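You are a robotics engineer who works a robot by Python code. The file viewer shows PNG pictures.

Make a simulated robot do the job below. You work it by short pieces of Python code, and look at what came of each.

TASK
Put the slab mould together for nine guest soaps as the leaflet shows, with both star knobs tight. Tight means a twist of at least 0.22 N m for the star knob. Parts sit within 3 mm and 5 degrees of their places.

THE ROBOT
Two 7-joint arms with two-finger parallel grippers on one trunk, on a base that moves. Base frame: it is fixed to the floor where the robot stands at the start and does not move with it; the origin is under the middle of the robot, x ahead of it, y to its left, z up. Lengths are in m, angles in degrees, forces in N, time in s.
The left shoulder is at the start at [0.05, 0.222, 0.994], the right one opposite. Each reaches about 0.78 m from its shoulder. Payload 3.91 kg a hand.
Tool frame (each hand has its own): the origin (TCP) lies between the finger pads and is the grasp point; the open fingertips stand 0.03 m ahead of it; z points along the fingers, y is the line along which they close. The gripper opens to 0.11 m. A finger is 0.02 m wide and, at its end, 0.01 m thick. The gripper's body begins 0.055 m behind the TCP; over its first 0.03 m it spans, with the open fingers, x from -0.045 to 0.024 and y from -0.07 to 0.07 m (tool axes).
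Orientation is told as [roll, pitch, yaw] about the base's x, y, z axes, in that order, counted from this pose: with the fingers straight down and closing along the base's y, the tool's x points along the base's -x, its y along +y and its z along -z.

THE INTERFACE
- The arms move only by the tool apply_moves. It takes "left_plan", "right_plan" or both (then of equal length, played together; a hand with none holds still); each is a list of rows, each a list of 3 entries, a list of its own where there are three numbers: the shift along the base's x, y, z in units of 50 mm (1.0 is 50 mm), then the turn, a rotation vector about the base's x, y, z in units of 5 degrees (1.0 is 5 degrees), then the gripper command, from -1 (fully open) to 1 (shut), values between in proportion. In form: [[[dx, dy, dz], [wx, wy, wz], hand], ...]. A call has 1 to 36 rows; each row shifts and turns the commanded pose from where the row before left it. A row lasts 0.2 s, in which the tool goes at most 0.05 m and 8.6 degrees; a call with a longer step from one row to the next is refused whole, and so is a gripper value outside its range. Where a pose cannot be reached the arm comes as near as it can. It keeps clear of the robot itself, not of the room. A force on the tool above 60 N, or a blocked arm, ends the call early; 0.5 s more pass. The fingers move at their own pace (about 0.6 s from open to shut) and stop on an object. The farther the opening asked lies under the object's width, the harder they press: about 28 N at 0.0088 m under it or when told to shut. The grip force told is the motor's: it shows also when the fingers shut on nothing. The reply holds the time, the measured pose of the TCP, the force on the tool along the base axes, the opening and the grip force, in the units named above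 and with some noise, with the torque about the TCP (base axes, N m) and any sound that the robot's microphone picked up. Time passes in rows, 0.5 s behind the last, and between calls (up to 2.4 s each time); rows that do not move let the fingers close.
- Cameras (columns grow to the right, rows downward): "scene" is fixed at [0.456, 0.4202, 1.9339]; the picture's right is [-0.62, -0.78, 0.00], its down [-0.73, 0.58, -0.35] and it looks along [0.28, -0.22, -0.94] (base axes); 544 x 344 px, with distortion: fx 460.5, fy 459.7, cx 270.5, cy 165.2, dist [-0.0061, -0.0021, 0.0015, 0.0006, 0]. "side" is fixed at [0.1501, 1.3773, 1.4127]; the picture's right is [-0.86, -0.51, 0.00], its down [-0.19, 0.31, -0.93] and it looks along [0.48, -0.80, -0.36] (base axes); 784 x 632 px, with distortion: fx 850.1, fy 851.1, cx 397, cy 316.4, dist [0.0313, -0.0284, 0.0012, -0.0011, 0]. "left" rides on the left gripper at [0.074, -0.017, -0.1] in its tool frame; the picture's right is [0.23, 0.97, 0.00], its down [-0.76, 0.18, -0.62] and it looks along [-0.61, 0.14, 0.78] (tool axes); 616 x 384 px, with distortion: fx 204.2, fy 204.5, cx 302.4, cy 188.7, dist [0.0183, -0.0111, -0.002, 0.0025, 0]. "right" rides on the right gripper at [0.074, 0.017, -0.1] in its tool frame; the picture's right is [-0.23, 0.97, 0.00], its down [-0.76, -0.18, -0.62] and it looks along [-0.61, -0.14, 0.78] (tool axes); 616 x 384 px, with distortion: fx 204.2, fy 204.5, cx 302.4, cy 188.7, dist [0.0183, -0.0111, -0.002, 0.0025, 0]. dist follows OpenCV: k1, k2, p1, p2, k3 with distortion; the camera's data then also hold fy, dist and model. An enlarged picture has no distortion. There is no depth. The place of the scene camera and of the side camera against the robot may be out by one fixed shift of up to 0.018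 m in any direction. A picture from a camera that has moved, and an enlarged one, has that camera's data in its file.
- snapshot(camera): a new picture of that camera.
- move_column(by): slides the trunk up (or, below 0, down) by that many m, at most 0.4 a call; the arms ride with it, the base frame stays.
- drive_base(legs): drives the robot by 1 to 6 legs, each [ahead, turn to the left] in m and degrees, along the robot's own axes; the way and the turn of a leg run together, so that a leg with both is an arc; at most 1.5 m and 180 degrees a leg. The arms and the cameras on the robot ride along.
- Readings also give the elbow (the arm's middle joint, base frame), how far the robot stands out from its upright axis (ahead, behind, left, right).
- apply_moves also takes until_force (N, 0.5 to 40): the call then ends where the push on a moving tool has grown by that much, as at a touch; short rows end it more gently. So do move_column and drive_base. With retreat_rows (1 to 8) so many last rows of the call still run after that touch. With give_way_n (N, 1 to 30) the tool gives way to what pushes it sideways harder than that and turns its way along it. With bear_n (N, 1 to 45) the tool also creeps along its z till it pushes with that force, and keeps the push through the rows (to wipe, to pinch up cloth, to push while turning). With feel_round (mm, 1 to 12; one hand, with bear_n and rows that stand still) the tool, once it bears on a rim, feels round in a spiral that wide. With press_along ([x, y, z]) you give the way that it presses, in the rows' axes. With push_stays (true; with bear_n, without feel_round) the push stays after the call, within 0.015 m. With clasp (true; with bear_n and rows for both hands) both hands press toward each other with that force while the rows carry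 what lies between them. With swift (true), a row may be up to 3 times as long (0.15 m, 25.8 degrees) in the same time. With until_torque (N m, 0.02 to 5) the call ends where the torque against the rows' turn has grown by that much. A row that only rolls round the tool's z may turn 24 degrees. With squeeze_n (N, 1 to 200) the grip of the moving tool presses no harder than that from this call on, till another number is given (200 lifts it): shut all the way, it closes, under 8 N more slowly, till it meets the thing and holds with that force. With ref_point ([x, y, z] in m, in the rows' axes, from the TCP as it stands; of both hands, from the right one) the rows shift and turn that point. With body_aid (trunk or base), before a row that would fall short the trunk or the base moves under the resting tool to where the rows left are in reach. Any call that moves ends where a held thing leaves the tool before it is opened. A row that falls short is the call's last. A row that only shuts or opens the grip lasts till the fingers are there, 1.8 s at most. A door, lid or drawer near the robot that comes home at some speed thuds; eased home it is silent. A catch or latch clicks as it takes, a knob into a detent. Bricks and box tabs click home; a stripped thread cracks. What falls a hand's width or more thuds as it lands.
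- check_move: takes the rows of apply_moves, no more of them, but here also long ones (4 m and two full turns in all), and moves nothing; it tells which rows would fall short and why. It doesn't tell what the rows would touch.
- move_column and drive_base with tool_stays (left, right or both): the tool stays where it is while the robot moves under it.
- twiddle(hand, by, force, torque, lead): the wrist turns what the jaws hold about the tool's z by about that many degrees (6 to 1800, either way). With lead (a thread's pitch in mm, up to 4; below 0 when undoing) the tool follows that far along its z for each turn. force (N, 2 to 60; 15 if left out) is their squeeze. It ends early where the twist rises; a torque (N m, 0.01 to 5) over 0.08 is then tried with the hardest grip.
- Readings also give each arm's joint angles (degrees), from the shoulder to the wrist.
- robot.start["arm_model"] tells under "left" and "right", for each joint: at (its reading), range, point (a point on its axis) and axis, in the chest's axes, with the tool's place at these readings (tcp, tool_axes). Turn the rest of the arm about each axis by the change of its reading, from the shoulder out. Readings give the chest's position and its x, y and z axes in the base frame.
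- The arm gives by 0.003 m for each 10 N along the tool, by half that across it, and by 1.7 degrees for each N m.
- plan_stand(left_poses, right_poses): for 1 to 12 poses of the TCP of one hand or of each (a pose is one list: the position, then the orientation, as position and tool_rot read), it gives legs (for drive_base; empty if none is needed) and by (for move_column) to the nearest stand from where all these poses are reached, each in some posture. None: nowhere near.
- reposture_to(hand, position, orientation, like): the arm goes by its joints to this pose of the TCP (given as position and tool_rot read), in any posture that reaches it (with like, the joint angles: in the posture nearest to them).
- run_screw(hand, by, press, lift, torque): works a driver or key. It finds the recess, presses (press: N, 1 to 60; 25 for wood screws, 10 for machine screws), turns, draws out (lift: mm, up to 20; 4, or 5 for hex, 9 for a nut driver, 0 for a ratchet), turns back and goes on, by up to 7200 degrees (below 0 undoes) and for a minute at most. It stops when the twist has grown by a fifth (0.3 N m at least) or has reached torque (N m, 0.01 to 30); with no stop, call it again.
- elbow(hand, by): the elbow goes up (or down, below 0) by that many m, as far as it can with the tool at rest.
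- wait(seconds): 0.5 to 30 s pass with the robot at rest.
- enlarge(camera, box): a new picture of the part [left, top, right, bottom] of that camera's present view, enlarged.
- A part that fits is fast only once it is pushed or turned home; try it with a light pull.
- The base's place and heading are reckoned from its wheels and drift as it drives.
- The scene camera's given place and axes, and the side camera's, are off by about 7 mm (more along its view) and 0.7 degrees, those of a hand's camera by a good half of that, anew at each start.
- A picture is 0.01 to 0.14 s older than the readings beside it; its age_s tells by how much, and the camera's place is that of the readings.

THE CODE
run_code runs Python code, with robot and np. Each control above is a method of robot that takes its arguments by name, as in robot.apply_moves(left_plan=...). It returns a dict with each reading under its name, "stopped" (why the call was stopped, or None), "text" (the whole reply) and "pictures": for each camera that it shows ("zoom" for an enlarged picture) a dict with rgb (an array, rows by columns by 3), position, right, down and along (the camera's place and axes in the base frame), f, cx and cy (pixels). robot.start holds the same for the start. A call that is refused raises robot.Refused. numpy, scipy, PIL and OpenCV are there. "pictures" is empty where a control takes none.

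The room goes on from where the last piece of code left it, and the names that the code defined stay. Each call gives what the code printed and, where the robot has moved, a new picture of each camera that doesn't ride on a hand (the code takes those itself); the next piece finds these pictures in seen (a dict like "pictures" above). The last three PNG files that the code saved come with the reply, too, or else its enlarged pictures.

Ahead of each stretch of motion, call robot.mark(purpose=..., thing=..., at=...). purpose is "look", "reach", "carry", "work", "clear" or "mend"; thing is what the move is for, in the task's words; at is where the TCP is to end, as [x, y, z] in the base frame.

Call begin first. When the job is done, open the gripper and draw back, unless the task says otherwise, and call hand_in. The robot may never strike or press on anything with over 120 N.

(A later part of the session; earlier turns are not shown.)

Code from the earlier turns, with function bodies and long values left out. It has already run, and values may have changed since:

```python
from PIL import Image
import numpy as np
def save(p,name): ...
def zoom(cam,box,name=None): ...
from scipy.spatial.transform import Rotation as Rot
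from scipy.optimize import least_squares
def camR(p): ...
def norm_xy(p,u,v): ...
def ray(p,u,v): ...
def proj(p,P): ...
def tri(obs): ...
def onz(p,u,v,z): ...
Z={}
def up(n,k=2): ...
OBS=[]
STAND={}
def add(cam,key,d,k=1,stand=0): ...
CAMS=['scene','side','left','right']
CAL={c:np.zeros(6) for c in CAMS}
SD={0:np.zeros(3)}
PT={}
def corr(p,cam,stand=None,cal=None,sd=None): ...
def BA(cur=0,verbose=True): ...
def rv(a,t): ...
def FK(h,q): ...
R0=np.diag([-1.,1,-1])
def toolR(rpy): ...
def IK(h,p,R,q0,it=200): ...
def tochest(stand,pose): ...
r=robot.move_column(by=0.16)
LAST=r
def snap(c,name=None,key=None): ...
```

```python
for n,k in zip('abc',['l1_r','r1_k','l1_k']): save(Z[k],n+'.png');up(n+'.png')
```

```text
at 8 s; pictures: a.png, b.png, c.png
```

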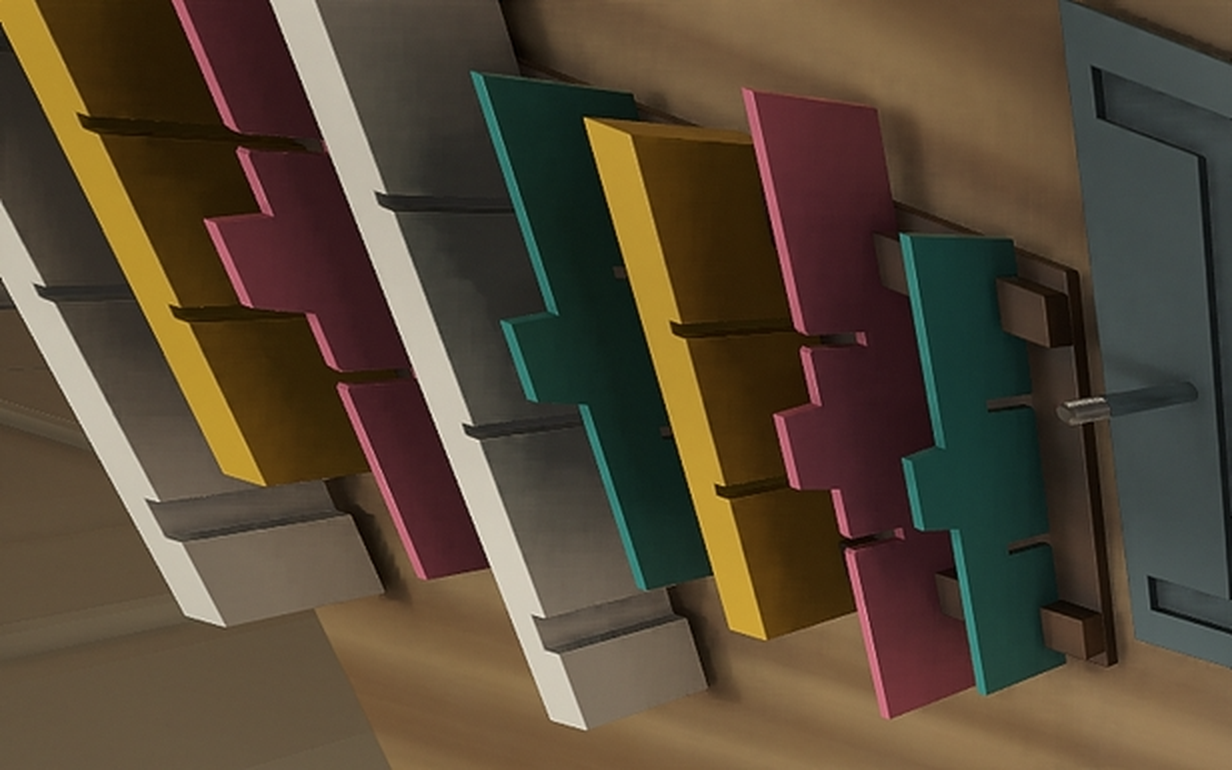

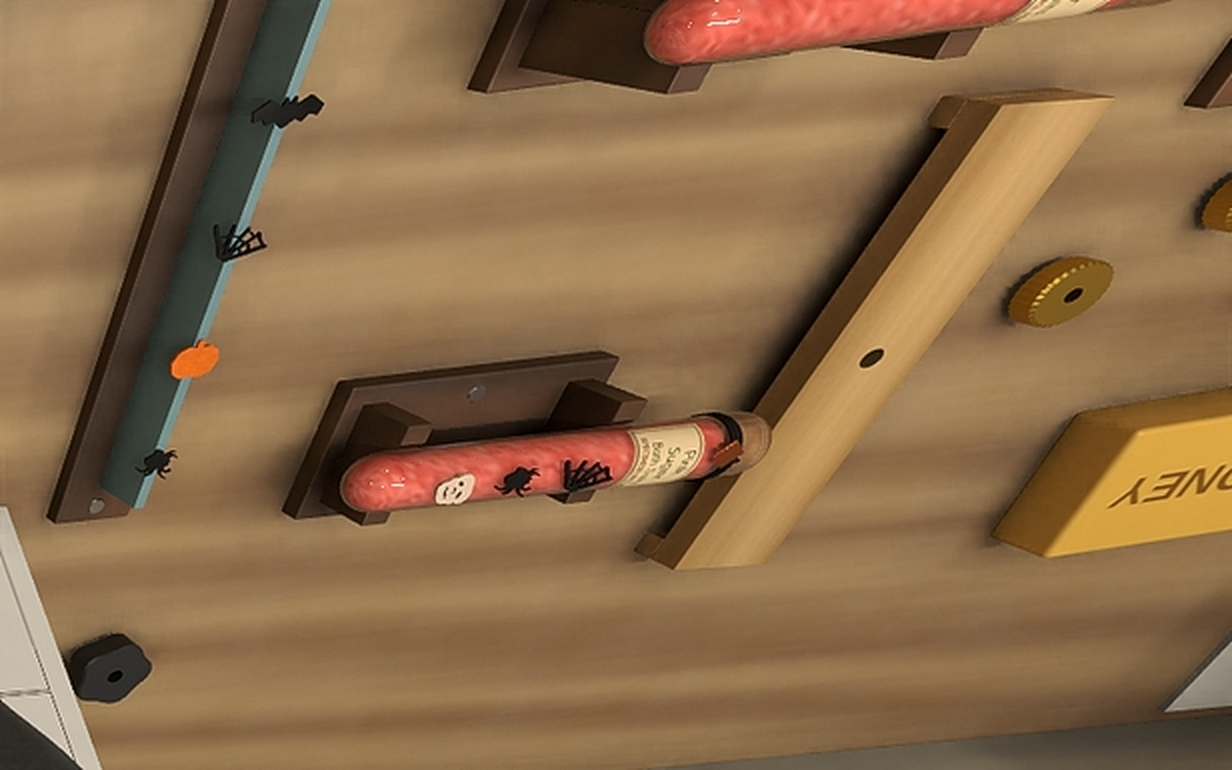

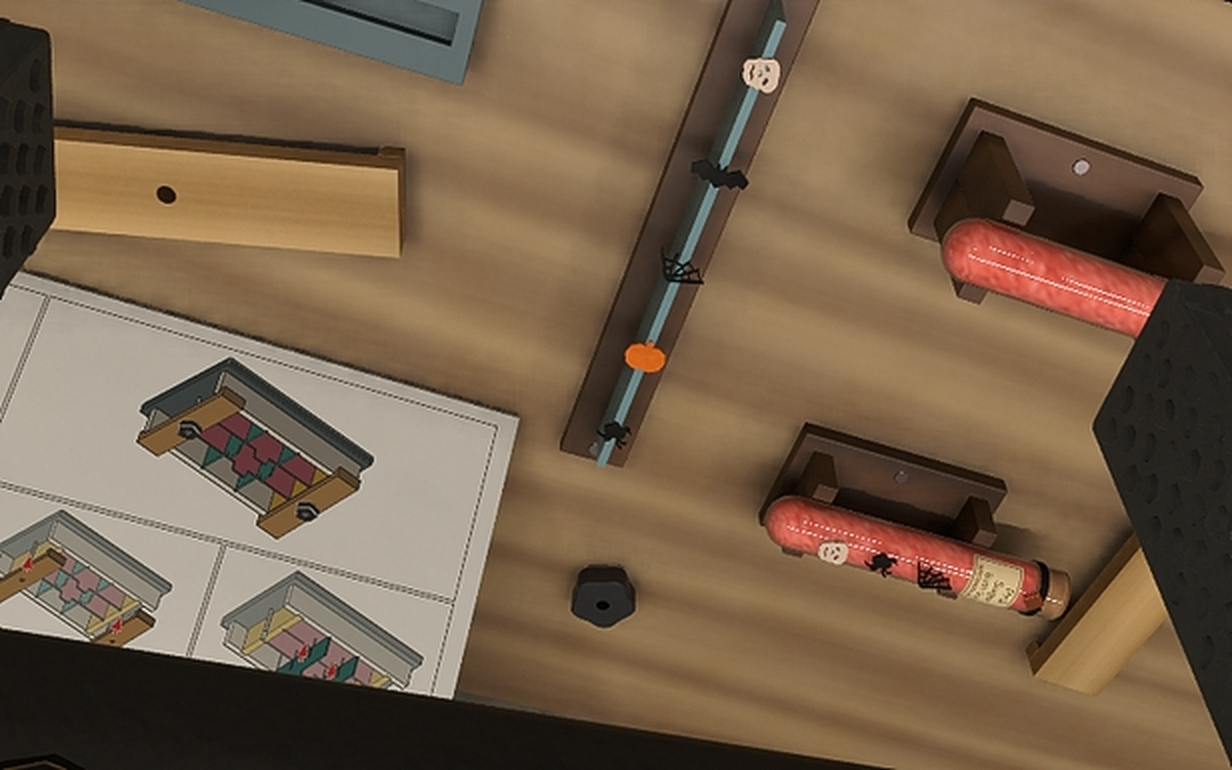

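```python
add('right','r1_b',dict(gNRo=(240,19),gNRi=(243,64),eNR=(319,50),iNR=(355,43),iFR=(370,431),eFR=(339,437),gFRi=(278,446),gFRo=(280,476),FR=(267,509),FL=(880,411),gFLo=(870,382),gFLi=(877,349),eFL=(810,360),iFL=(779,365),sRtop=(329,283),sLtop=(964,170),B1h=(632,618),B1c=(447,645),B1d=(463,712),B1b=(823,513),B1a=(824,589),KR=(233,706)),2,1)
add('left','l1_b',dict(NL=(1049,241),gNLo=(1020,278),gNLi=(1011,318),eNL=(932,291),iNL=(896,276),iNR=(358,73),eNR=(315,56),gNRi=(216,18),eFR=(344,489),gFRi=(265,466),gFRo=(269,499),FR=(253,527),iFR=(380,501),iFL=(833,640),eFL=(864,650),gFLi=(927,670),gFLo=(922,698),FL=(932,730),sLtop=(890,541),KR=(217,726),G1n=(27,132),G1f=(104,582)),2,1)
add('left','l1_r',dict(gNRo=(1091,66),gNRi=(1097,117),eNR=(1198,156),W2fb=(187,616),W2fg=(224,627),W1fb=(551,719),W1fg=(586,730),Y2fb=(223,472),Y2fg=(264,486),Y1nb=(583,117),Y1ng=(634,137),Y1fb=(731,629),Y1fg=(765,640),P2f=(421,579),G2n=(476,73),G2f=(643,589),P1n=(747,90),P1f=(885,718),G1n=(905,235),G1f=(982,695)),2,1)
add('right','r1_r',dict(W2nb=(229,107),W2ng=(257,103),W2fb=(492,729),W2fg=(512,726),W1nb=(501,62),W1ng=(531,57),W1fb=(689,707),W1fg=(709,704),Y2nb=(387,273),Y2ng=(414,269),Y2fb=(515,614),Y2fg=(536,611),Y1nb=(728,222),Y1ng=(756,218),Y1fb=(802,579),Y1fg=(824,576),P2n=(466,198),P2f=(610,639),G2n=(655,237),G2f=(737,579),P1n=(817,142),P1f=(889,605),G1n=(917,197),G1f=(955,552),KR=(990,660),FR=(1024,468),sRtop=(1083,252)),2,1)
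add('right','r1_k',dict(KL=(115,676),B2h=(872,358),B2c=(1001,106),B2d=(1114,97),B2b=(676,569),B2a=(766,563)),2,1)
add('left','l1_k',dict(KL=(602,605),B1h=(166,195),B1b=(398,169),B1a=(400,257),FL=(462,84),B2b=(1036,678),B2a=(1096,694)),2,1)
VN={}
def view(k): return k.split('_')[0]
def corr(p,cam,stand=None,cal=None,sd=None,vn=None):
    e=(cal or CAL)[cam]; R=camR(p); pos=np.array(p['position'],float)+R@e[:3]; R=R@Rot.from_rotvec(e[3:]).as_matrix()
    if vn is not None: pos=pos+vn[:3]; R=Rot.from_rotvec(vn[3:]).as_matrix()@R
    if stand is not None and cam in('left','right'):
        s=(sd or SD)[stand]; Rz=Rot.from_rotvec([0,0,s[2]]).as_matrix(); pos=Rz@pos+[s[0],s[1],0]; R=Rz@R
    q=dict(p); q.update(position=pos,right=R[:,0],down=R[:,1],along=R[:,2]); return q
LEVEL=[['NL','NR','FL','FR','iNL','iNR','iFL','iFR'],['B1h','B1a','B1b','B1c','B1d','B2h','B2a','B2b','B2c','B2d'],['KL','KR'],['W1nb','W1ng','W1fb','W1fg','W2nb','W2ng','W2fb','W2fg']]
def BA(cur=0,verbose=True):
    names=sorted({o[2] for o in OBS}); names=[n for n in names if len({view(o[1]) for o in OBS if o[2]==n})>1]
    for n in names:
        if n not in PT: PT[n]=tri([(corr(Z[o[1]],o[0]),o[3],o[4]) for o in OBS if o[2]==n])[0]
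    stands=sorted(set(STAND.values())|{cur})
    for s in stands: SD.setdefault(s,np.zeros(3))
    views=sorted({view(o[1]) for o in OBS if o[0] in('left','right')})
    for v in views: VN.setdefault(v,np.zeros(6))
    keys=sorted({o[1] for o in OBS}); G={}
    for k in keys:
        oo=[o for o in OBS if o[1]==k and o[2] in names]
        if oo: G[k]=(oo[0][0],[names.index(o[2]) for o in oo],np.array([[o[3],o[4]] for o in oo]))
    n1=24+3*len(stands); n2=n1+6*len(views); LV=[[names.index(n) for n in g] for g in LEVEL]
    def unpack(x):
        cal={c:x[6*i:6*i+6] for i,c in enumerate(CAMS)}; sd={s:x[24+3*i:27+3*i] for i,s in enumerate(stands)}
        return cal,sd,{v:x[n1+6*i:n1+6*i+6] for i,v in enumerate(views)},x[n2:].reshape(-1,3)
    def res(x,rep=False):
        cal,sd,vn,P=unpack(x); out=[]
        for k,(c,idx,uv) in G.items():
            e=proj(corr(Z[k],c,STAND[k],cal,sd,vn.get(view(k))),P[idx])-uv
            if rep: 
                j=np.argmax(np.linalg.norm(e,axis=1)); print(k,'rms %.2f'%np.sqrt((e**2).mean()),'worst',names[idx[j]],e[j])
            out.append(e.ravel()/0.4)
        for c in CAMS:
            s=(0.012,0.012) if c in('scene','side') else (0.003,0.005)
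            out+= [cal[c][:3]/s[0],cal[c][3:]/s[1]]
        for s in stands: out.append(sd[s]/(1e-5 if s==cur else 0.01))
        for v in views: out+=[vn[v][:3]/0.0012,vn[v][3:]/0.002]
        for g in LV: out.append((P[g,2]-P[g,2].mean())/0.0003)
        return np.concatenate(out)
    x0=np.concatenate([CAL[c] for c in CAMS]+[SD[s] for s in stands]+[VN[v] for v in views]+[PT[n] for n in names])
    r=least_squares(res,x0,x_scale=1e-3,loss='soft_l1',f_scale=2,max_nfev=25)
    cal,sd,vn,P=unpack(r.x); CAL.update(cal); SD.update(sd); VN.update(vn); PT.update(dict(zip(names,P)))
    if verbose: res(r.x,True); print(CAL,SD,VN)
BA(1)
for n in sorted(PT): print(n,PT[n])
```

```text
l1_b rms 4.74 worst gNRi [  0.0884 -16.3062]
l1_k rms 0.79 worst B2a [-0.3061  1.6882]
l1_r rms 4.62 worst gNRo [ -0.4685 -17.7142]
r0_base rms 1.05 worst iFL [-3.0344 -0.7079]
r0_r rms 0.32 worst Y1ng [ 0.5996 -0.7364]
r1_b rms 6.28 worst eNR [  4.5206 -17.763 ]
r1_k rms 0.41 worst B2a [0.0003 1.0434]
r1_r rms 0.58 worst Y2ng [0.0511 1.3908]
sc_b1 rms 0.40 worst B1b [-0.9881  0.0435]
sc_b2 rms 0.35 worst B2h [ 0.5599 -0.2557]
sc_base rms 0.94 worst NR [ 1.2209 -0.9478]
sc_k2 rms 0.35 worst KL [0.2169 0.4523]
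sc_r1 rms 0.48 worst P1tn [1.4113 0.4526]
sc_r2 rms 0.27 worst Y2fg [ 0.5028 -0.1317]
sc_r3 rms 0.25 worst W2ng [-0.5748 -0.0453]
si_b1 rms 0.20 worst KR [-0.4061 -0.0255]
si_b2 rms 0.25 worst B2a [0.5114 0.1203]
si_base rms 0.43 worst NL [ 0.8475 -0.0764]
si_r1 rms 0.23 worst Y1ng [-0.6445  0.3102]
si_r2 rms 0.25 worst W2nb [ 0.6813 -0.0046]
{'scene': array([ 0.0053, -0.0082, -0.0128,  0.0039, -0.0041,  0.0042]), 'side': array([ 0.002 , -0.0099,  0.0002,  0.0069,  0.0001,  0.0005]), 'left': array([-0.0034,  0.0021,  0.0048, -0.0016,  0.0015, -0.0015]), 'right': array([-0.0009,  0.0013,  0.0024, -0.0003, -0.0037, -0.0054])} {0: array([-0.0015,  0.0009, -0.    ]), 1: array([ 0., -0., -0.])} {'l1': array([ 0.0052, -0.0022, -0.0024,  0.0006, -0.0015,  0.002 ]), 'r0': array([-0.0014,  0.0008, -0.0004,  0.0006,  0.0006, -0.0001]), 'r1': array([ 0.0036, -0.0029,  0.0006, -0.0008, -0.002 ,  0.0014])}
B1a [0.87   0.2933 0.8209]
B1b [0.8313 0.2882 0.821 ]
B1c [0.8547 0.1049 0.8219]
B1d [0.8944 0.109  0.8211]
B1h [0.8629 0.1989 0.8212]
B2a [1.0511 0.6847 0.8203]
B2b [1.0438 0.6459 0.8208]
B2c [0.862  0.6765 0.82  ]
B2d [0.8685 0.7151 0.8197]
B2h [0.9566 0.6808 0.8206]
FL [0.7904 0.3081 0.8201]
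FR [0.7665 0.0251 0.8217]
G1f [ 0.7876 -0.0152  0.8567]
G1n [0.6426 0.0014 0.8567]
G1nbot [0.6436 0.0029 0.8087]
G1tf [ 0.7261 -0.0092  0.8723]
G1tn [ 0.7048 -0.0072  0.8723]
G2f [ 0.7758 -0.1259  0.8562]
G2n [ 0.6305 -0.109   0.8567]
G2tf [ 0.7137 -0.1196  0.8723]
G2tn [ 0.6923 -0.1167  0.8727]
KL [1.0493 0.4153 0.8163]
KR [ 0.8639 -0.0122  0.8167]
NL [0.5991 0.3231 0.8201]
NR [0.5752 0.0408 0.8209]
P1f [ 0.8061 -0.0549  0.8564]
P1n [ 0.6161 -0.0323  0.857 ]
P1nbot [ 0.6168 -0.0303  0.8093]
P1tf [ 0.7221 -0.0464  0.8722]
P1tn [ 0.7007 -0.044   0.8723]
P2f [ 0.7897 -0.2014  0.8568]
P2n [ 0.5999 -0.1795  0.8568]
P2tf [ 0.7055 -0.1928  0.8724]
P2tn [ 0.684  -0.1896  0.8729]
W1fb [ 0.8316 -0.1729  0.8647]
W1fg [ 0.8332 -0.1619  0.8644]
W1nb [ 0.565  -0.1424  0.8644]
W1nbot [ 0.5665 -0.1321  0.8093]
W1ng [ 0.5663 -0.131   0.8644]
W2fb [ 0.8194 -0.2829  0.8649]
W2fg [ 0.8209 -0.272   0.8646]
W2nb [ 0.5526 -0.2522  0.8647]
W2nbot [ 0.5539 -0.2415  0.8095]
W2ng [ 0.5539 -0.2411  0.8646]
Y1fb [ 0.78   -0.0926  0.8644]
Y1fg [ 0.7815 -0.0819  0.8643]
Y1nb [ 0.633  -0.076   0.8645]
Y1nbot [ 0.6341 -0.0653  0.8103]
Y1ng [ 0.6344 -0.0643  0.8644]
Y2fb [ 0.7635 -0.2397  0.8648]
Y2fg [ 0.765  -0.2289  0.8645]
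Y2nb [ 0.6166 -0.2225  0.8646]
Y2ng [ 0.6181 -0.2112  0.8646]
eFL [0.7517 0.2769 0.8241]
eFR [0.7324 0.0684 0.8282]
eNR [0.5955 0.081  0.8267]
gFLi [0.7541 0.3051 0.8245]
gFLo [0.7675 0.3045 0.8235]
gFRi [0.741  0.0344 0.8216]
gFRo [0.7537 0.0333 0.8215]
gNRi [0.5927 0.0519 0.827 ]
gNRo [0.5802 0.0531 0.8281]
iFL [0.7563 0.267  0.8236]
iFR [0.7439 0.0775 0.8215]
iNL [0.6218 0.2715 0.8199]
iNR [0.6058 0.0898 0.8209]
sLtop [0.6922 0.288  0.8942]
sRtop [0.6732 0.0624 0.8955]
at 8 s; pictures: none, as the robot has not moved
```

```python
for k in ['l1_b','l1_r','r1_b','r1_r','l1_k','r1_k']:
    p=Z[k]; print(k,p['f'],p['cx'],p['cy'],p['position'],p['along'])
    oo=[o for o in OBS if o[1]==k and o[2] in PT]
    q=corr(p,oo[0][0],1,vn=VN[view(k)])
    print([(o[2],np.round(proj(q,PT[o[2]])[0]-o[3:5],1).tolist()) for o in oo])
```

```text
l1_b 584.5 551.8 536.8 [0.5549 0.3418 1.3417] [ 0.6069  0.1385 -0.7826]
[('NL', [-2.3, 1.3]), ('iNL', [-0.9, 1.0]), ('iNR', [0.1, 0.3]), ('eNR', [0.2, -15.8]), ('gNRi', [0.1, -16.3]), ('eFR', [-0.4, -10.2]), ('gFRi', [-0.5, 0.3]), ('gFRo', [-0.5, 0.3]), ('FR', [-0.1, 0.5]), ('iFR', [0.2, 0.0]), ('iFL', [6.5, 0.2]), ('eFL', [3.0, -7.2]), ('gFLi', [3.4, -6.9]), ('gFLo', [3.3, -6.7]), ('FL', [-0.7, 0.9]), ('sLtop', [-1.0, 0.8]), ('KR', [0.2, 0.1]), ('G1n', [0.0, 0.9]), ('G1f', [-0.2, 0.0])]
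l1_r 597.6 1002.4 598.3 [0.5549 0.3418 1.3417] [ 0.6069  0.1385 -0.7826]
[('gNRo', [-0.5, -17.7]), ('gNRi', [0.2, -16.5]), ('eNR', [0.5, -16.1]), ('W2fb', [-0.0, -0.4]), ('W2fg', [1.3, -0.2]), ('W1fb', [0.2, 0.1]), ('W1fg', [0.5, -0.0]), ('Y2fb', [0.4, 0.4]), ('Y2fg', [0.6, 0.0]), ('Y1nb', [0.2, 0.5]), ('Y1ng', [-1.4, -0.3]), ('Y1fb', [-0.0, 0.1]), ('Y1fg', [0.3, 0.2]), ('P2f', [1.0, -0.3]), ('G2n', [-0.2, 0.8]), ('G2f', [-0.4, 0.0]), ('P1n', [0.2, 0.1]), ('P1f', [0.1, -0.1]), ('G1n', [-0.4, 0.4]), ('G1f', [0.2, -0.5])]
r1_b 548.9 89.7 499.8 [0.6102 0.0258 1.3909] [ 0.603  -0.146  -0.7843]
[('gNRo', [4.5, -17.3]), ('gNRi', [4.6, -17.7]), ('eNR', [4.5, -17.8]), ('iNR', [-1.0, -0.1]), ('iFR', [-1.2, 0.0]), ('eFR', [3.7, -12.3]), ('gFRi', [-1.2, 0.9]), ('gFRo', [-0.9, 0.2]), ('FR', [-0.3, -0.3]), ('FL', [-1.7, 0.0]), ('gFLo', [4.6, -11.4]), ('gFLi', [4.7, -11.8]), ('eFL', [4.5, -11.9]), ('iFL', [7.4, -5.7]), ('sRtop', [-0.3, -0.1]), ('sLtop', [-2.5, 0.1]), ('B1h', [-0.4, 0.1]), ('B1c', [-0.0, -0.2]), ('B1d', [-1.3, -0.1]), ('B1b', [-0.9, -0.0]), ('B1a', [-0.7, -0.1]), ('KR', [-0.6, -0.3])]
r1_r 528.4 469.4 471.1 [0.6102 0.0258 1.3909] [ 0.603  -0.146  -0.7843]
[('W2nb', [1.0, 0.9]), ('W2ng', [0.6, 0.8]), ('W2fb', [-0.0, -0.5]), ('W2fg', [-0.1, 0.0]), ('W1nb', [0.4, 1.1]), ('W1ng', [-0.2, 1.2]), ('W1fb', [-0.3, -0.9]), ('W1fg', [-0.2, -0.3]), ('Y2nb', [0.6, 1.0]), ('Y2ng', [0.1, 1.4]), ('Y2fb', [0.3, -0.3]), ('Y2fg', [0.3, 0.1]), ('Y1nb', [-0.2, 0.9]), ('Y1ng', [-0.2, 0.9]), ('Y1fb', [-0.9, -0.3]), ('Y1fg', [-1.1, 0.1]), ('P2n', [0.4, 0.2]), ('P2f', [0.2, -0.3]), ('G2n', [-0.1, -0.1]), ('G2f', [-0.0, 0.3]), ('P1n', [0.4, 0.2]), ('P1f', [-0.7, 0.1]), ('G1n', [-0.9, -0.1]), ('G1f', [-0.1, -0.0]), ('KR', [-0.4, -0.5]), ('FR', [-0.7, 0.7]), ('sRtop', [-0.3, 0.1])]
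l1_k 700.5 334.0 247.2 [0.5549 0.3418 1.3417] [ 0.6069  0.1385 -0.7826]
[('KL', [-0.2, 0.4]), ('B1h', [-0.2, 0.1]), ('B1b', [-0.8, 1.0]), ('B1a', [-0.7, 0.2]), ('FL', [-0.7, 0.3]), ('B2b', [-1.6, -0.4]), ('B2a', [-0.3, 1.7])]
r1_k 675.6 -447.8 438.9 [0.6102 0.0258 1.3909] [ 0.603  -0.146  -0.7843]
[('KL', [-0.2, 0.4]), ('B2h', [0.5, 0.6]), ('B2c', [0.2, -0.1]), ('B2d', [-0.0, 0.2]), ('B2b', [0.0, 0.1]), ('B2a', [0.0, 1.0])]
at 8 s; pictures: none, as the robot has not moved
```

```python
_ls=least_squares
def least_squares(f,x0,**k):
    import scipy.optimize as so
    return so.least_squares(f,x0,method='lm',x_scale=1e-3)
BA(1)
from scipy.optimize import least_squares as LS
def yawof(v): return np.degrees(np.arctan2(v[1],v[0]))
C=np.mean([PT[n] for n in ['NL','NR','FL','FR','iNL','iNR','iFL','iFR']],0)
yb=yawof(PT['NL']+PT['FL']-PT['NR']-PT['FR']+PT['iNL']+PT['iFL']-PT['iNR']-PT['iFR'])-90
print(C,yb)
for n in sorted(PT):
    if n[0] in 'NFeigs': print(n,np.round(1000*rv([0,0,1],np.radians(yb)).T@(PT[n]-C),1))
for n in ['W1','W2','Y1','Y2']:
    f=(PT[n+'fb']+PT[n+'fg'])/2; e=(PT[n+'nb']+PT[n+'ng'])/2; print(n,(f+e)/2,yawof(f-e),np.linalg.norm(f-e),np.linalg.norm(PT[n+'fb']-PT[n+'fg']),np.linalg.norm(PT[n+'nb']-PT[n+'ng']))
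for n in ['P1','P2','G1','G2']:
    f=PT[n+'f'];e=PT[n+'n']; print(n,(f+e)/2,yawof(f-e),np.linalg.norm(f-e),(PT[n+'tf']+PT[n+'tn'])/2)
```

```text
l1_b rms 0.73 worst iFL [3.7356 0.0413]
l1_k rms 0.53 worst B2a [0.8878 0.8297]
l1_r rms 0.35 worst Y1ng [-1.0712 -0.7095]
r0_base rms 2.06 worst iFL [-6.8723  0.4371]
r0_r rms 0.36 worst Y1ng [ 0.5114 -0.799 ]
r1_b rms 0.89 worst iFL [ 4.1275 -3.0878]
r1_k rms 0.36 worst B2a [-0.2681  0.8335]
r1_r rms 0.31 worst Y2ng [-0.4315  0.7191]
sc_b1 rms 0.41 worst B1b [-0.8782 -0.1562]
sc_b2 rms 0.33 worst B2h [ 0.5506 -0.0856]
sc_base rms 0.89 worst iNR [ 0.5755 -1.5645]
sc_k2 rms 0.32 worst KL [0.4478 0.0614]
sc_r1 rms 0.46 worst P1tn [1.2471 0.7511]
sc_r2 rms 0.20 worst P2f [ 0.1768 -0.3864]
sc_r3 rms 0.31 worst W2ng [-0.7297 -0.1604]
si_b1 rms 0.18 worst B1c [0.2686 0.3269]
si_b2 rms 0.28 worst B2a [0.6277 0.2728]
si_base rms 0.50 worst iFL [-0.2102 -1.2856]
si_r1 rms 0.24 worst Y1ng [-0.9152  0.366 ]
si_r2 rms 0.24 worst W1nbot [0.53   0.1398]
{'scene': array([ 0.0051, -0.0025, -0.0168, -0.0018, -0.0031,  0.0055]), 'side': array([ 0.0049, -0.0113, -0.0082,  0.0037,  0.0022,  0.0004]), 'left': array([-0.0002,  0.0013,  0.0036,  0.0016,  0.0053,  0.0027]), 'right': array([-0.001 , -0.0017, -0.0015,  0.0052, -0.0016, -0.0039])} {0: array([-0.0061,  0.0114, -0.0047]), 1: array([ 0., -0.,  0.])} {'l1': array([ 0.0005,  0.0001, -0.0003,  0.0009,  0.0005,  0.0002]), 'r0': array([-0.0001,  0.0002,  0.0014, -0.0024,  0.0033, -0.0003]), 'r1': array([-0.0003, -0.0002, -0.0014,  0.002 , -0.0024,  0.0006])}
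[0.6716 0.1828 0.8226] -4.896816571069039
FL [ 96.2 141.1  -0.9]
FR [  95.9 -142.     0.2]
NL [-95.2 140.4  -0.4]
NR [ -95.8 -142.1   -0. ]
eFL [ 69.2 105.4   0.5]
eFR [  69.4 -105.8   -0.2]
eNR [ -69.2 -105.2   -0.5]
gFLi [ 68.9 133.5   1.7]
gFLo [ 82.4 134.1   0.6]
gFRi [  69.6 -134.7    0.3]
gFRo [  82.3 -134.9    0.1]
gNRi [ -69.5 -135.1   -0.5]
gNRo [ -82.4 -134.5    0.6]
iFL [67.3 94.9  1.6]
iFR [ 69.  -91.8   0.2]
iNL [-68.3  90.8  -0.7]
iNR [-69.1 -91.4  -0.1]
sLtop [  0.6 112.8  73.2]
sRtop [   0.5 -113.5   73.8]
W1 [ 0.6874 -0.1435  0.8653] -6.557782422614096 0.2675791042135588 0.011072528628402778 0.011459944861270983
W2 [ 0.6749 -0.2532  0.8652] -6.475800640977094 0.26761906795338264 0.010990930275029454 0.01123338444935342
Y1 [ 0.6958 -0.0705  0.8653] -6.5822753473999684 0.1474386023141402 0.010857139475652509 0.011759854673422264
Y2 [ 0.6791 -0.217   0.8652] -6.678464772203263 0.14747824126910786 0.010884335846284732 0.011425057312305772
P1 [ 0.6997 -0.0356  0.8576] -6.666446130993272 0.19049128257519665 [ 0.6999 -0.0369  0.8733]
P2 [ 0.6831 -0.182   0.8574] -6.559871455939187 0.19032723803846083 [ 0.6831 -0.1827  0.8733]
G1 [0.7038 0.001  0.8577] -6.525451440024408 0.1454524463077795 [ 0.704  -0.      0.8734]
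G2 [ 0.6915 -0.1091  0.8573] -6.591490492010634 0.1457021815151762 [ 0.6914 -0.1097  0.8733]
at 8 s; pictures: none, as the robot has not moved
```

```python
OBS[:]=[o for o in OBS if not(o[1]=='r0_base' and o[2]=='iFL')]
add('right','r0_base',dict(eFL=(311,265)))
BA(1,False)
Z['rf_a']=zoom('right',[160,150,260,215]); Z['rf_b']=zoom('right',[350,110,450,175]); 
def montage(ims,name,cols=None,k=1):
    cols=cols or len(ims); ims=[np.asarray(i).astype(np.uint8) for i in ims]
    h=max(i.shape[0] for i in ims); w=max(i.shape[1] for i in ims); rows=-(-len(ims)//cols)
    M=np.zeros((h*rows,w*cols,3),np.uint8)
    for j,i in enumerate(ims): M[(j//cols)*h:(j//cols)*h+i.shape[0],(j%cols)*w:(j%cols)*w+i.shape[1]]=i
    im=Image.fromarray(M)
    if k!=1: im=im.resize((int(im.width*k),int(im.height*k)),Image.LANCZOS)
    im.save(name)
def gam(a,g=0.6): return (255*(np.asarray(a)/255.)**g).astype(np.uint8)
montage([gam(Z['rf_a']['rgb']),gam(Z['rf_b']['rgb'])],'a.png')
# nominal camera in tool frame
def camtool(h):
    s=1 if h=='right' else -1
    a=np.radians(13.2)*s; t=np.radians(38.45)
    right=np.array([-np.sin(a),np.cos(a),0]); along=np.array([-np.cos(a)*np.sin(t),-np.sin(a)*np.sin(t),np.cos(t)]); down=np.cross(along,right)
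    return np.array([0.074,0.0173*s,-0.1]),np.array([right,down,along]).T
pc,Rc=camtool('right'); print(Rc.T)
for k,y in [('rf_a',-0.055),('rf_b',0.055)]:
    q=dict(Z[k]); q.update(position=pc,right=Rc[:,0],down=Rc[:,1],along=Rc[:,2])
    P=[[0.01,y,0.03],[-0.01,y,0.03],[0.01,y,0.0],[-0.01,y,0.0]]
    print(proj(q,P).round(1).tolist(),proj(corr(q,'right'),P).round(1).tolist())
print(CAL)
```

```text
5.93 times; it has an f, cx and cy of its own (385, 616, 3)
5.95 times; it has an f, cx and cy of its own (385, 616, 3)
[[-0.2284  0.9736  0.    ]
 [-0.7625 -0.1788 -0.6218]
 [-0.6054 -0.142   0.7832]]
[[407.5, 75.1], [474.7, 199.8], [324.9, 224.2], [410.6, 356.9]] [[415.1, 97.3], [480.8, 219.5], [334.4, 248.6], [418.0, 378.2]]
[[194.9, 115.9], [194.7, 270.3], [291.9, 245.5], [282.1, 416.4]] [[194.2, 145.1], [193.7, 295.7], [289.4, 278.9], [279.6, 444.8]]
{'scene': array([ 0.0057, -0.0012, -0.0152,  0.0004, -0.0039,  0.0058]), 'side': array([ 0.0054, -0.0135, -0.0045,  0.0039,  0.0017,  0.0009]), 'left': array([-0.0008,  0.002 ,  0.0033,  0.0004,  0.0051,  0.0025]), 'right': array([-0.0004, -0.0026, -0.0014,  0.0007,  0.0004, -0.0024])}
at 8 s; pictures: a.png
```

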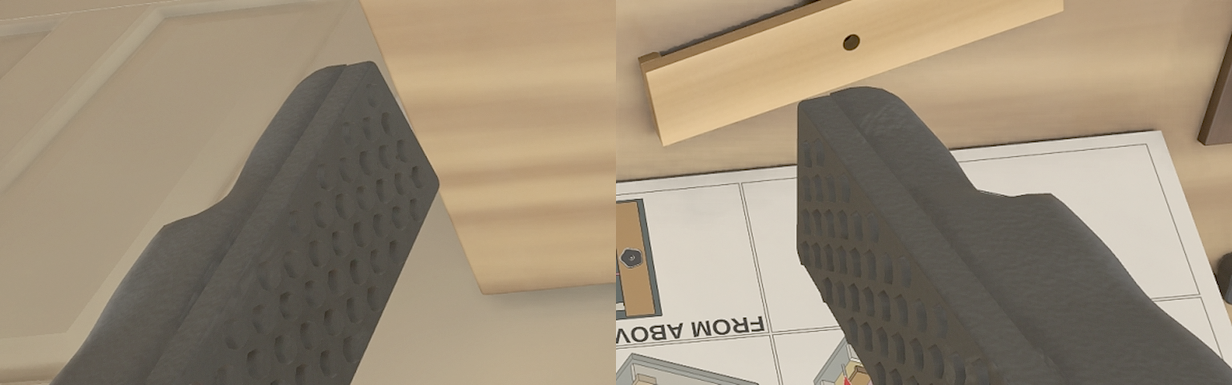

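```python
Z['lf_a']=zoom('left',[150,105,250,170]); Z['lf_b']=zoom('left',[340,145,440,210]); 
montage([gam(Z['lf_a']['rgb']),gam(Z['lf_b']['rgb'])],'a.png')
for h in ['left','right']:
    p=snap(h); R=toolR(LAST[h+'_tool_rot']); print(R.T@camR(p), camtool(h)[1])
```

```text
5.95 times; it has an f, cx and cy of its own (385, 616, 3)
5.95 times; it has an f, cx and cy of its own (385, 616, 3)
[[ 0.2266 -0.7622 -0.6064]
 [ 0.974   0.1777  0.1406]
 [ 0.0006 -0.6225  0.7826]] [[ 0.2284 -0.7625 -0.6054]
 [ 0.9736  0.1788  0.142 ]
 [ 0.     -0.6218  0.7832]]
[[-0.2272 -0.7627 -0.6056]
 [ 0.9738 -0.1784 -0.1407]
 [-0.0007 -0.6217  0.7832]] [[-0.2284 -0.7625 -0.6054]
 [ 0.9736 -0.1788 -0.142 ]
 [ 0.     -0.6218  0.7832]]
at 8 s; pictures: a.png
```

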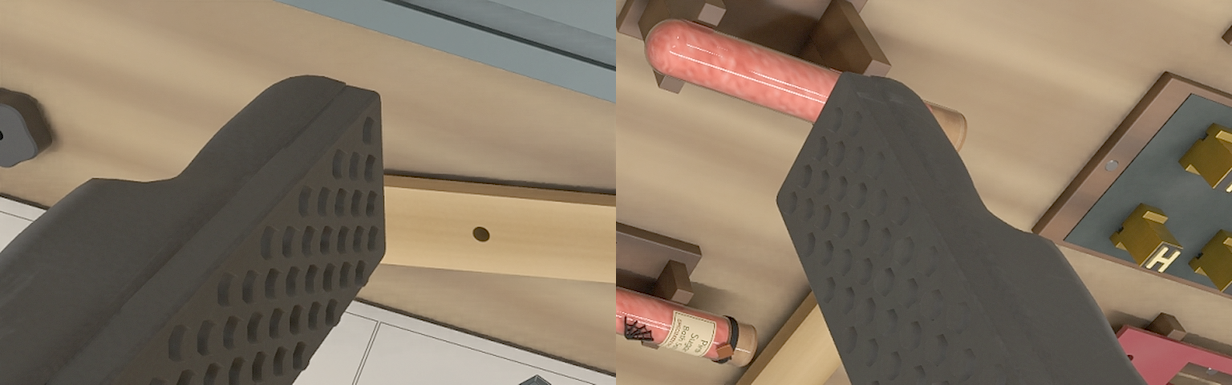

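```python
def camtool(h):
    s=1 if h=='right' else -1
    a=np.radians(13.1)*s; t=np.radians(38.47)
    right=np.array([-np.sin(a),np.cos(a),0]); along=np.array([-np.cos(a)*np.sin(t),-np.sin(a)*np.sin(t),np.cos(t)]); down=np.cross(along,right)
    return np.array([0.074,0.0172*s,-0.1]),np.array([right,down,along]).T
def intool(p,h):
    pc,Rc=camtool(h); q=dict(p); q.update(position=pc,right=Rc[:,0],down=Rc[:,1],along=Rc[:,2]); return q
FOBS=[('right','rf_a',-1,[(374,61),(440,184)]),('right','rf_b',1,[(182,100),(181,260)]),('left','lf_a',-1,[(380,91),(386,253)]),('left','lf_b',1,[(226,71),(160,200)])]
FP=np.array([0.01,0.055,0.03])
def BA(cur=1,verbose=True):
    global FP
    names=sorted({o[2] for o in OBS}); names=[n for n in names if len({view(o[1]) for o in OBS if o[2]==n})>1]
    for n in names:
        if n not in PT: PT[n]=tri([(corr(Z[o[1]],o[0]),o[3],o[4]) for o in OBS if o[2]==n])[0]
    stands=sorted(set(STAND.values())|{cur})
    for s in stands: SD.setdefault(s,np.zeros(3))
    views=sorted({view(o[1]) for o in OBS if o[0] in('left','right')})
    for v in views: VN.setdefault(v,np.zeros(6))
    keys=sorted({o[1] for o in OBS}); G={}
    for k in keys:
        oo=[o for o in OBS if o[1]==k and o[2] in names]
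        if oo: G[k]=(oo[0][0],[names.index(o[2]) for o in oo],np.array([[o[3],o[4]] for o in oo]))
    n1=24+3*len(stands); n2=n1+6*len(views); LV=[[names.index(n) for n in g] for g in LEVEL]
    def unpack(x):
        cal={c:x[6*i:6*i+6] for i,c in enumerate(CAMS)}; sd={s:x[24+3*i:27+3*i] for i,s in enumerate(stands)}
        return cal,sd,{v:x[n1+6*i:n1+6*i+6] for i,v in enumerate(views)},x[n2:-3].reshape(-1,3),x[-3:]
    def res(x,rep=False):
        cal,sd,vn,P,fp=unpack(x); out=[]
        for k,(c,idx,uv) in G.items():
            e=proj(corr(Z[k],c,STAND[k],cal,sd,vn.get(view(k))),P[idx])-uv
            if rep: 
                j=np.argmax(np.linalg.norm(e,axis=1))
                if np.linalg.norm(e[j])>1.5: print(k,'rms %.2f'%np.sqrt((e**2).mean()),'worst',names[idx[j]],e[j])
            out.append(e.ravel()/0.45)
        for h,k,s,uv in FOBS:
            e=proj(corr(intool(Z[k],h),h,None,cal),[[fp[0],s*fp[1],fp[2]],[-fp[0],s*fp[1],fp[2]]])-uv; out.append(e.ravel()/2)
            if rep and np.abs(e).max()>3: print(k,e.ravel())
        out.append((fp-[0.01,0.055,0.03])/[0.001,0.0007,0.0007])
        for c in CAMS:
            s=(0.012,0.008) if c in('scene','side') else (0.003,0.005)
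            out+= [cal[c][:3]/s[0],cal[c][3:]/s[1]]
        for s in stands: out.append(sd[s]/(1e-5 if s==cur else 0.01))
        for v in views: out+=[vn[v][:3]/0.0012,vn[v][3:]/0.0015]
        for g in LV: out.append((P[g,2]-P[g,2].mean())/0.0003)
        return np.concatenate(out)
    x0=np.concatenate([CAL[c] for c in CAMS]+[SD[s] for s in stands]+[VN[v] for v in views]+[PT[n] for n in names]+[FP])
    r=LS(res,x0,method='lm',x_scale=1e-3)
    cal,sd,vn,P,FP=unpack(r.x); CAL.update(cal); SD.update(sd); VN.update(vn); PT.update(dict(zip(names,P)))
    if verbose: res(r.x,True); print(CAL,SD,VN,FP)
BA(1)
def plate(n):
    if n[0] in 'WY': f=(PT[n+'fb']+PT[n+'fg'])/2; e=(PT[n+'nb']+PT[n+'ng'])/2
    else: f=PT[n+'f'];e=PT[n+'n']
    return (f+e)/2,yawof(f-e)
print(plate('W1'))
CMD={'left':dict(p=np.array([0.6291,0.3587,1.2425]),yaw=-0.25,w=0.11),'right':dict(p=np.array([0.6822,0.008,1.291]),yaw=-0.5,w=0.11)}
def gcmd(w): return float(np.clip(1-2*w/0.11,-1,1))
def mkrows(h,wps,v=0.035,wv=8.3,sm=3,n=None):
    # wps: list of (pos,yaw,width[,speed]); returns rows and the end state
    c=CMD[h]; S=[np.r_[c['p'],c['yaw'],c['w']]]; T=[0]
    for w in wps:
        s=np.r_[w[0],w[1],w[2]]; vv=w[3] if len(w)>3 else v
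        T.append(T[-1]+max(np.linalg.norm(s[:3]-S[-1][:3])/vv,abs(s[3]-S[-1][3])/wv,1e-3)); S.append(s)
    S=np.array(S); N=max(1,int(np.ceil(T[-1]))) if n is None else n-sm+1
    t=np.linspace(0,T[-1],N+1); X=np.array([np.interp(t,T,S[:,i]) for i in range(5)]).T
    D=np.diff(X,axis=0); D=np.array([np.convolve(D[:,i],np.ones(sm)/sm) for i in range(5)]).T
    W=S[0,4]+np.cumsum(D[:,4])
    return [[(d[:3]/0.05).tolist(),[0,0,float(d[3]/5)],gcmd(w)] for d,w in zip(D,W)],dict(p=S[-1,:3].copy(),yaw=S[-1,3],w=S[-1,4])
def brief(r,hs):
    print('t',r['time_s'],'stopped:',r['stopped'],'| chest',r['chest position'])
    for h in hs: print(h,'pos',r[h+'_position'],'rot',r[h+'_tool_rot'],'F',r[h+'_contact_force'],'M',r[h+'_moment'],'w',r[h+'_gripper_width'],'gf',r[h+'_grasp_force'],'q',r[h+'_joint angles'],'| cmd',CMD[h]['p'],round(CMD[h]['yaw'],2))
    for l in r['text'].split('\n'):
        if not l.startswith(('time_s','left_','right_','trunk travel','robot x','stands out','chest ')): print('  >',l)
def go(h,wps,v=0.035,wv=8.3,sm=3,**kw):
    global LAST
    rows,end=mkrows(h,wps,v,wv,sm); r=robot.apply_moves(**{h+'_plan':rows},**kw); CMD[h]=end; LAST=r
    if r['stopped']: CMD[h]['p']=np.array(r[h+'_position'])
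    brief(r,[h]); return r
c,y=plate('W1')
rr,er=mkrows('right',[([c[0],c[1],1.02],y,0.04),([c[0],c[1],0.935],y,0.036)])
rl,el=mkrows('left',[([0.58,0.52,1.21],0,0.11)],n=len(rr))
print(len(rr),robot.check_move(left_plan=rl,right_plan=rr)['text'])
```

```text
sc_base rms 1.03 worst iNR [ 0.6157 -1.5521]
{'scene': array([ 0.0011, -0.0016, -0.0186,  0.0005, -0.0055,  0.0011]), 'side': array([ 0.0053, -0.0104, -0.013 ,  0.004 , -0.003 , -0.0009]), 'left': array([ 0.0034,  0.0038,  0.0064,  0.0004,  0.0085, -0.0019]), 'right': array([ 0.0026,  0.0015,  0.0015,  0.0008,  0.0032, -0.0065])} {0: array([-0.0076,  0.007 , -0.0013]), 1: array([ 0., -0., -0.])} {'l1': array([ 0.0011, -0.0007,  0.0008,  0.0006,  0.    , -0.0003]), 'r0': array([-0.0001,  0.0001, -0.0005, -0.0002,  0.0007, -0.0001]), 'r1': array([-0.0009,  0.0006, -0.0006,  0.0004, -0.0003,  0.0006])} [0.0098 0.0558 0.03  ]
(array([ 0.6945, -0.1407,  0.8649]), np.float64(-6.301644920220438))
14 every row is in reach
at 8 s; pictures: scene, side
```

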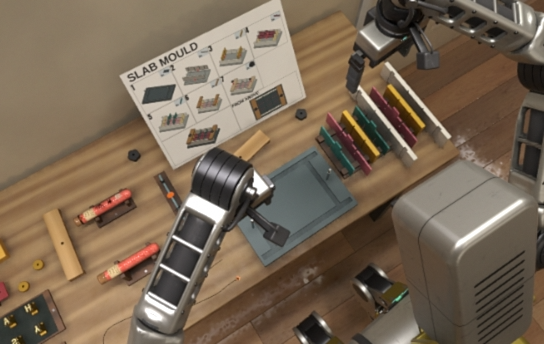

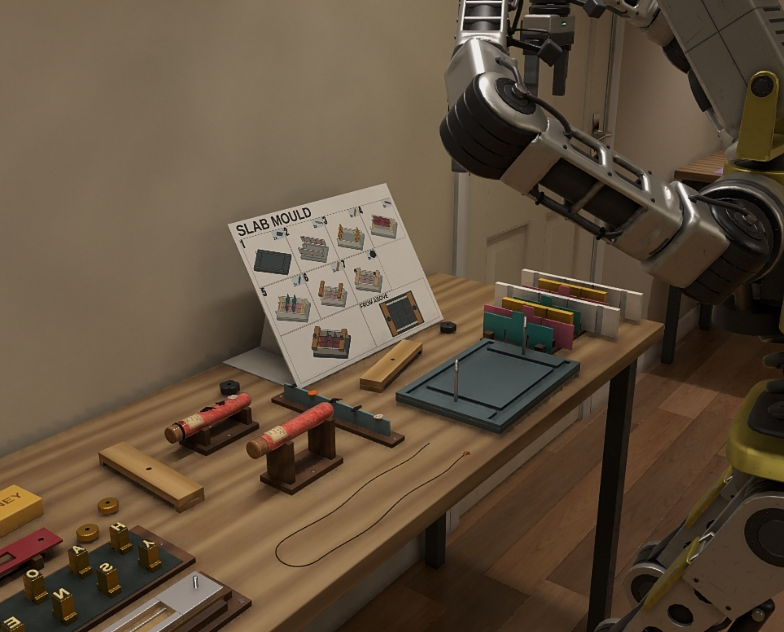

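```python
robot.mark(purpose="reach",thing="first long wall of the slab mould",at=[float(c[0]),float(c[1]),0.872])
r=robot.apply_moves(left_plan=rl,right_plan=rr); CMD['left']=el; CMD['right']=er; LAST=r; brief(r,['left','right']); print(r['pictures'].keys())
p=snap('right','a.png','r2_a');up('a.png'); snap('left','b.png','l2_a')
def tcp_of(p,h):
    pc,Rc=camtool(h); R=camR(p)@Rc.T; return np.array(p['position'])-R@pc, Rot.from_matrix(R@R0.T).as_euler('xyz',degrees=True)
print(tcp_of(p,'right'))
```

```text
t 11.5 stopped: None | chest [0.2591, 0.1991, 1.1546]
left pos [0.5812, 0.5196, 1.2122] rot [-0.1, 0.0, -0.3] F [-0.1, 0.0, -0.3] M [0.01, 0.0, -0.01] w 0.1099 gf 0.0 q [151.0, 66.4, -112.7, 107.0, -56.7, 115.0, -136.5] | cmd [0.58 0.52 1.21] 0.0
right pos [0.694, -0.1413, 0.9338] rot [-0.2, 0.1, -6.4] F [0.6, 0.4, 0.1] M [0.02, -0.01, -0.02] w 0.0369 gf 0.1 q [111.0, 62.2, -123.0, 100.3, -82.9, 74.6, -139.5] | cmd [ 0.6945 -0.1407  0.935 ] -6.3
  > left joints allow a turn about the tool's z of: [30.0, -310.0]
  > right joints allow a turn about the tool's z of: [310.0, -30.0]
dict_keys([])
(array([ 0.6964, -0.1406,  0.9337]), array([-0.1341,  0.0493, -6.5576]))
at 12 s; pictures: scene, side, a.png, b.png
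```

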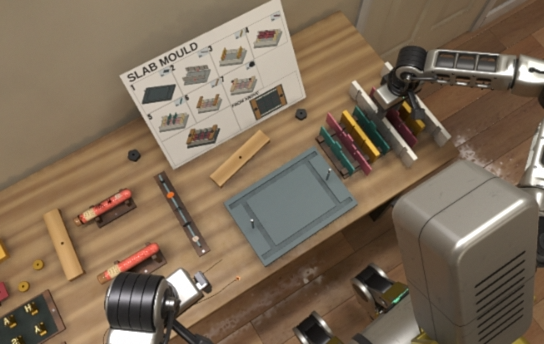

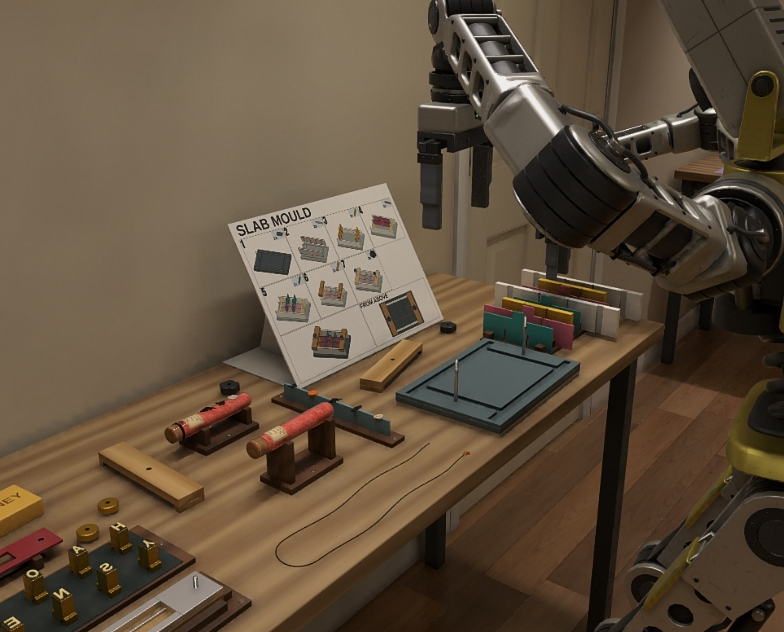

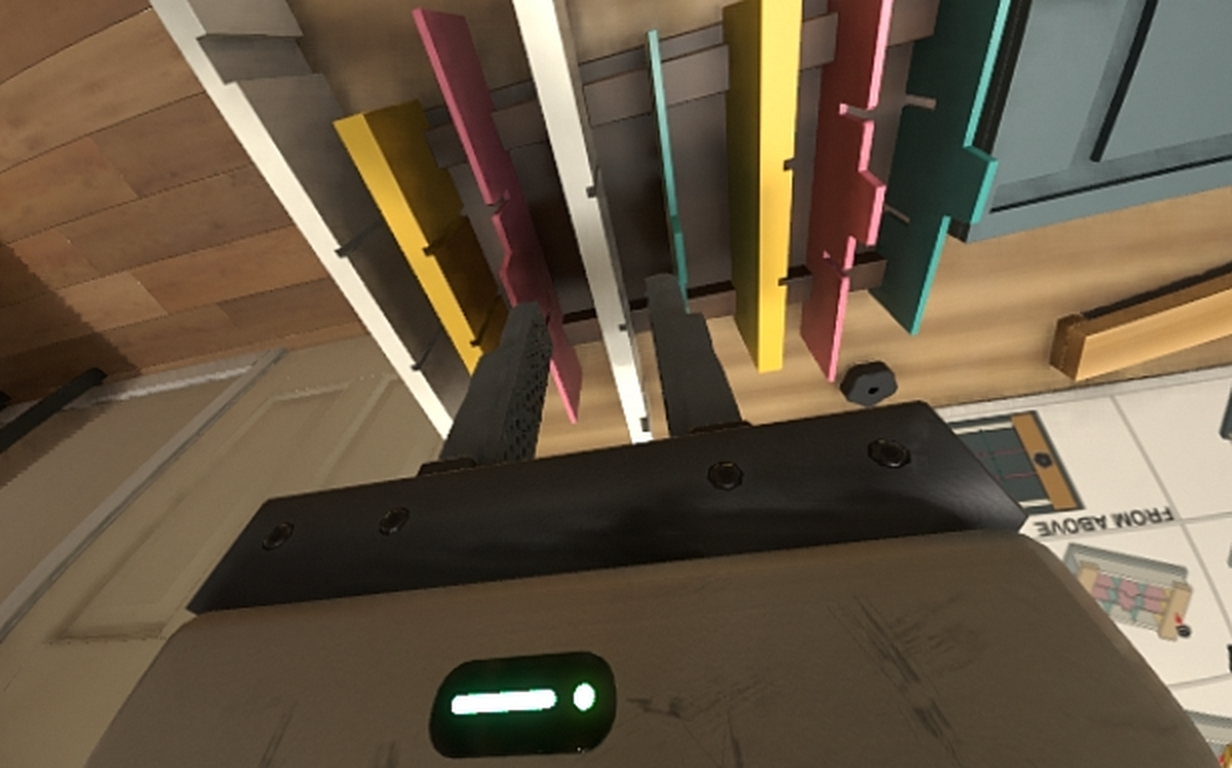

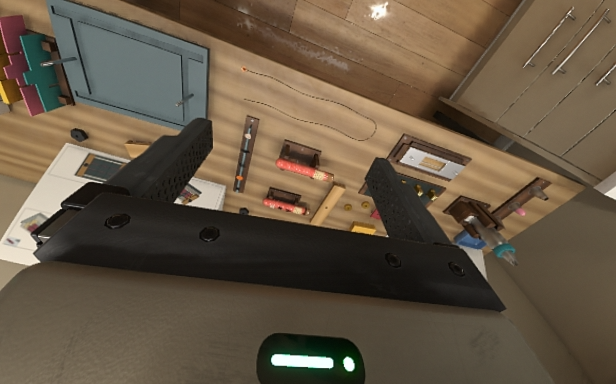

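```python
def loc(n,P):
    c,y=plate(n); return np.round(1000*rv([0,0,1],np.radians(y)).T@(P-c),1)
q=corr(Z['si_r1'],'side')
def onplane(q,U,V,P0,nrm,k=2):
    o,d=ray(q,(U+.5)/k-.5,(V+.5)/k-.5); return o+d*((P0-o)@nrm)/(d@nrm)
for n,L in [('W1',[(450,312),(517,325),(462,307),(528,319),(829,397),(848,402),(836,392),(857,396),(1174,474),(1195,478),(1181,470),(1204,473),(1533,555),(1546,549)]),('Y1',[(646,527),(668,532),(655,523),(677,527),(915,591),(936,596),(923,586),(946,591)])]:
    print(n,[loc(n,onplane(q,*uv,plate(n)[0],np.array([0,0,1.])))[:2].tolist() for uv in L])
c_,y_=plate('G1'); ny=rv([0,0,1],np.radians(y_))[:,1]
print('G1',[loc('G1',onplane(q,*uv,c_+ny*0.0015,ny)).tolist() for uv in [(417,836),(439,841),(689,906),(711,911),(500,712),(519,618),(644,648),(1003,838),(167,631),(977,1133)]])
Z['r2_r']=zoom('right',[160,0,520,225],'a.png');up('a.png')
Z['sc_base2']=zoom("scene",[215,175,315,270],'b.png');up('b.png')
```

```text
W1 [[104.9, 6.1], [92.5, 5.1], [104.6, 2.6], [92.6, 1.3], [33.1, 5.8], [29.5, 6.1], [33.4, 2.9], [29.7, 2.5], [-29.3, 5.4], [-32.8, 5.1], [-29.3, 3.0], [-32.9, 2.0], [-91.7, 5.4], [-92.1, 1.6]]
Y1 [[26.0, 5.5], [22.0, 5.4], [25.7, 3.0], [22.0, 2.5], [-22.0, 5.6], [-25.7, 5.6], [-21.9, 2.8], [-25.8, 2.7]]
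G1 [[26.2, 1.5, -23.7], [22.3, 1.5, -23.6], [-21.7, 1.5, -23.6], [-25.5, 1.5, -23.5], [12.7, 1.5, 0.1], [10.3, 1.5, 16.1], [-11.5, 1.5, 16.1], [-73.3, 1.5, 0.0], [72.7, 1.5, -0.3], [-72.4, 1.5, -48.0]]
1.72 times; it has an f, cx and cy of its own (385, 616, 3)
3.64 times; it has an f, cx and cy of its own (346, 544, 3)
at 12 s; pictures: a.png, b.png
```

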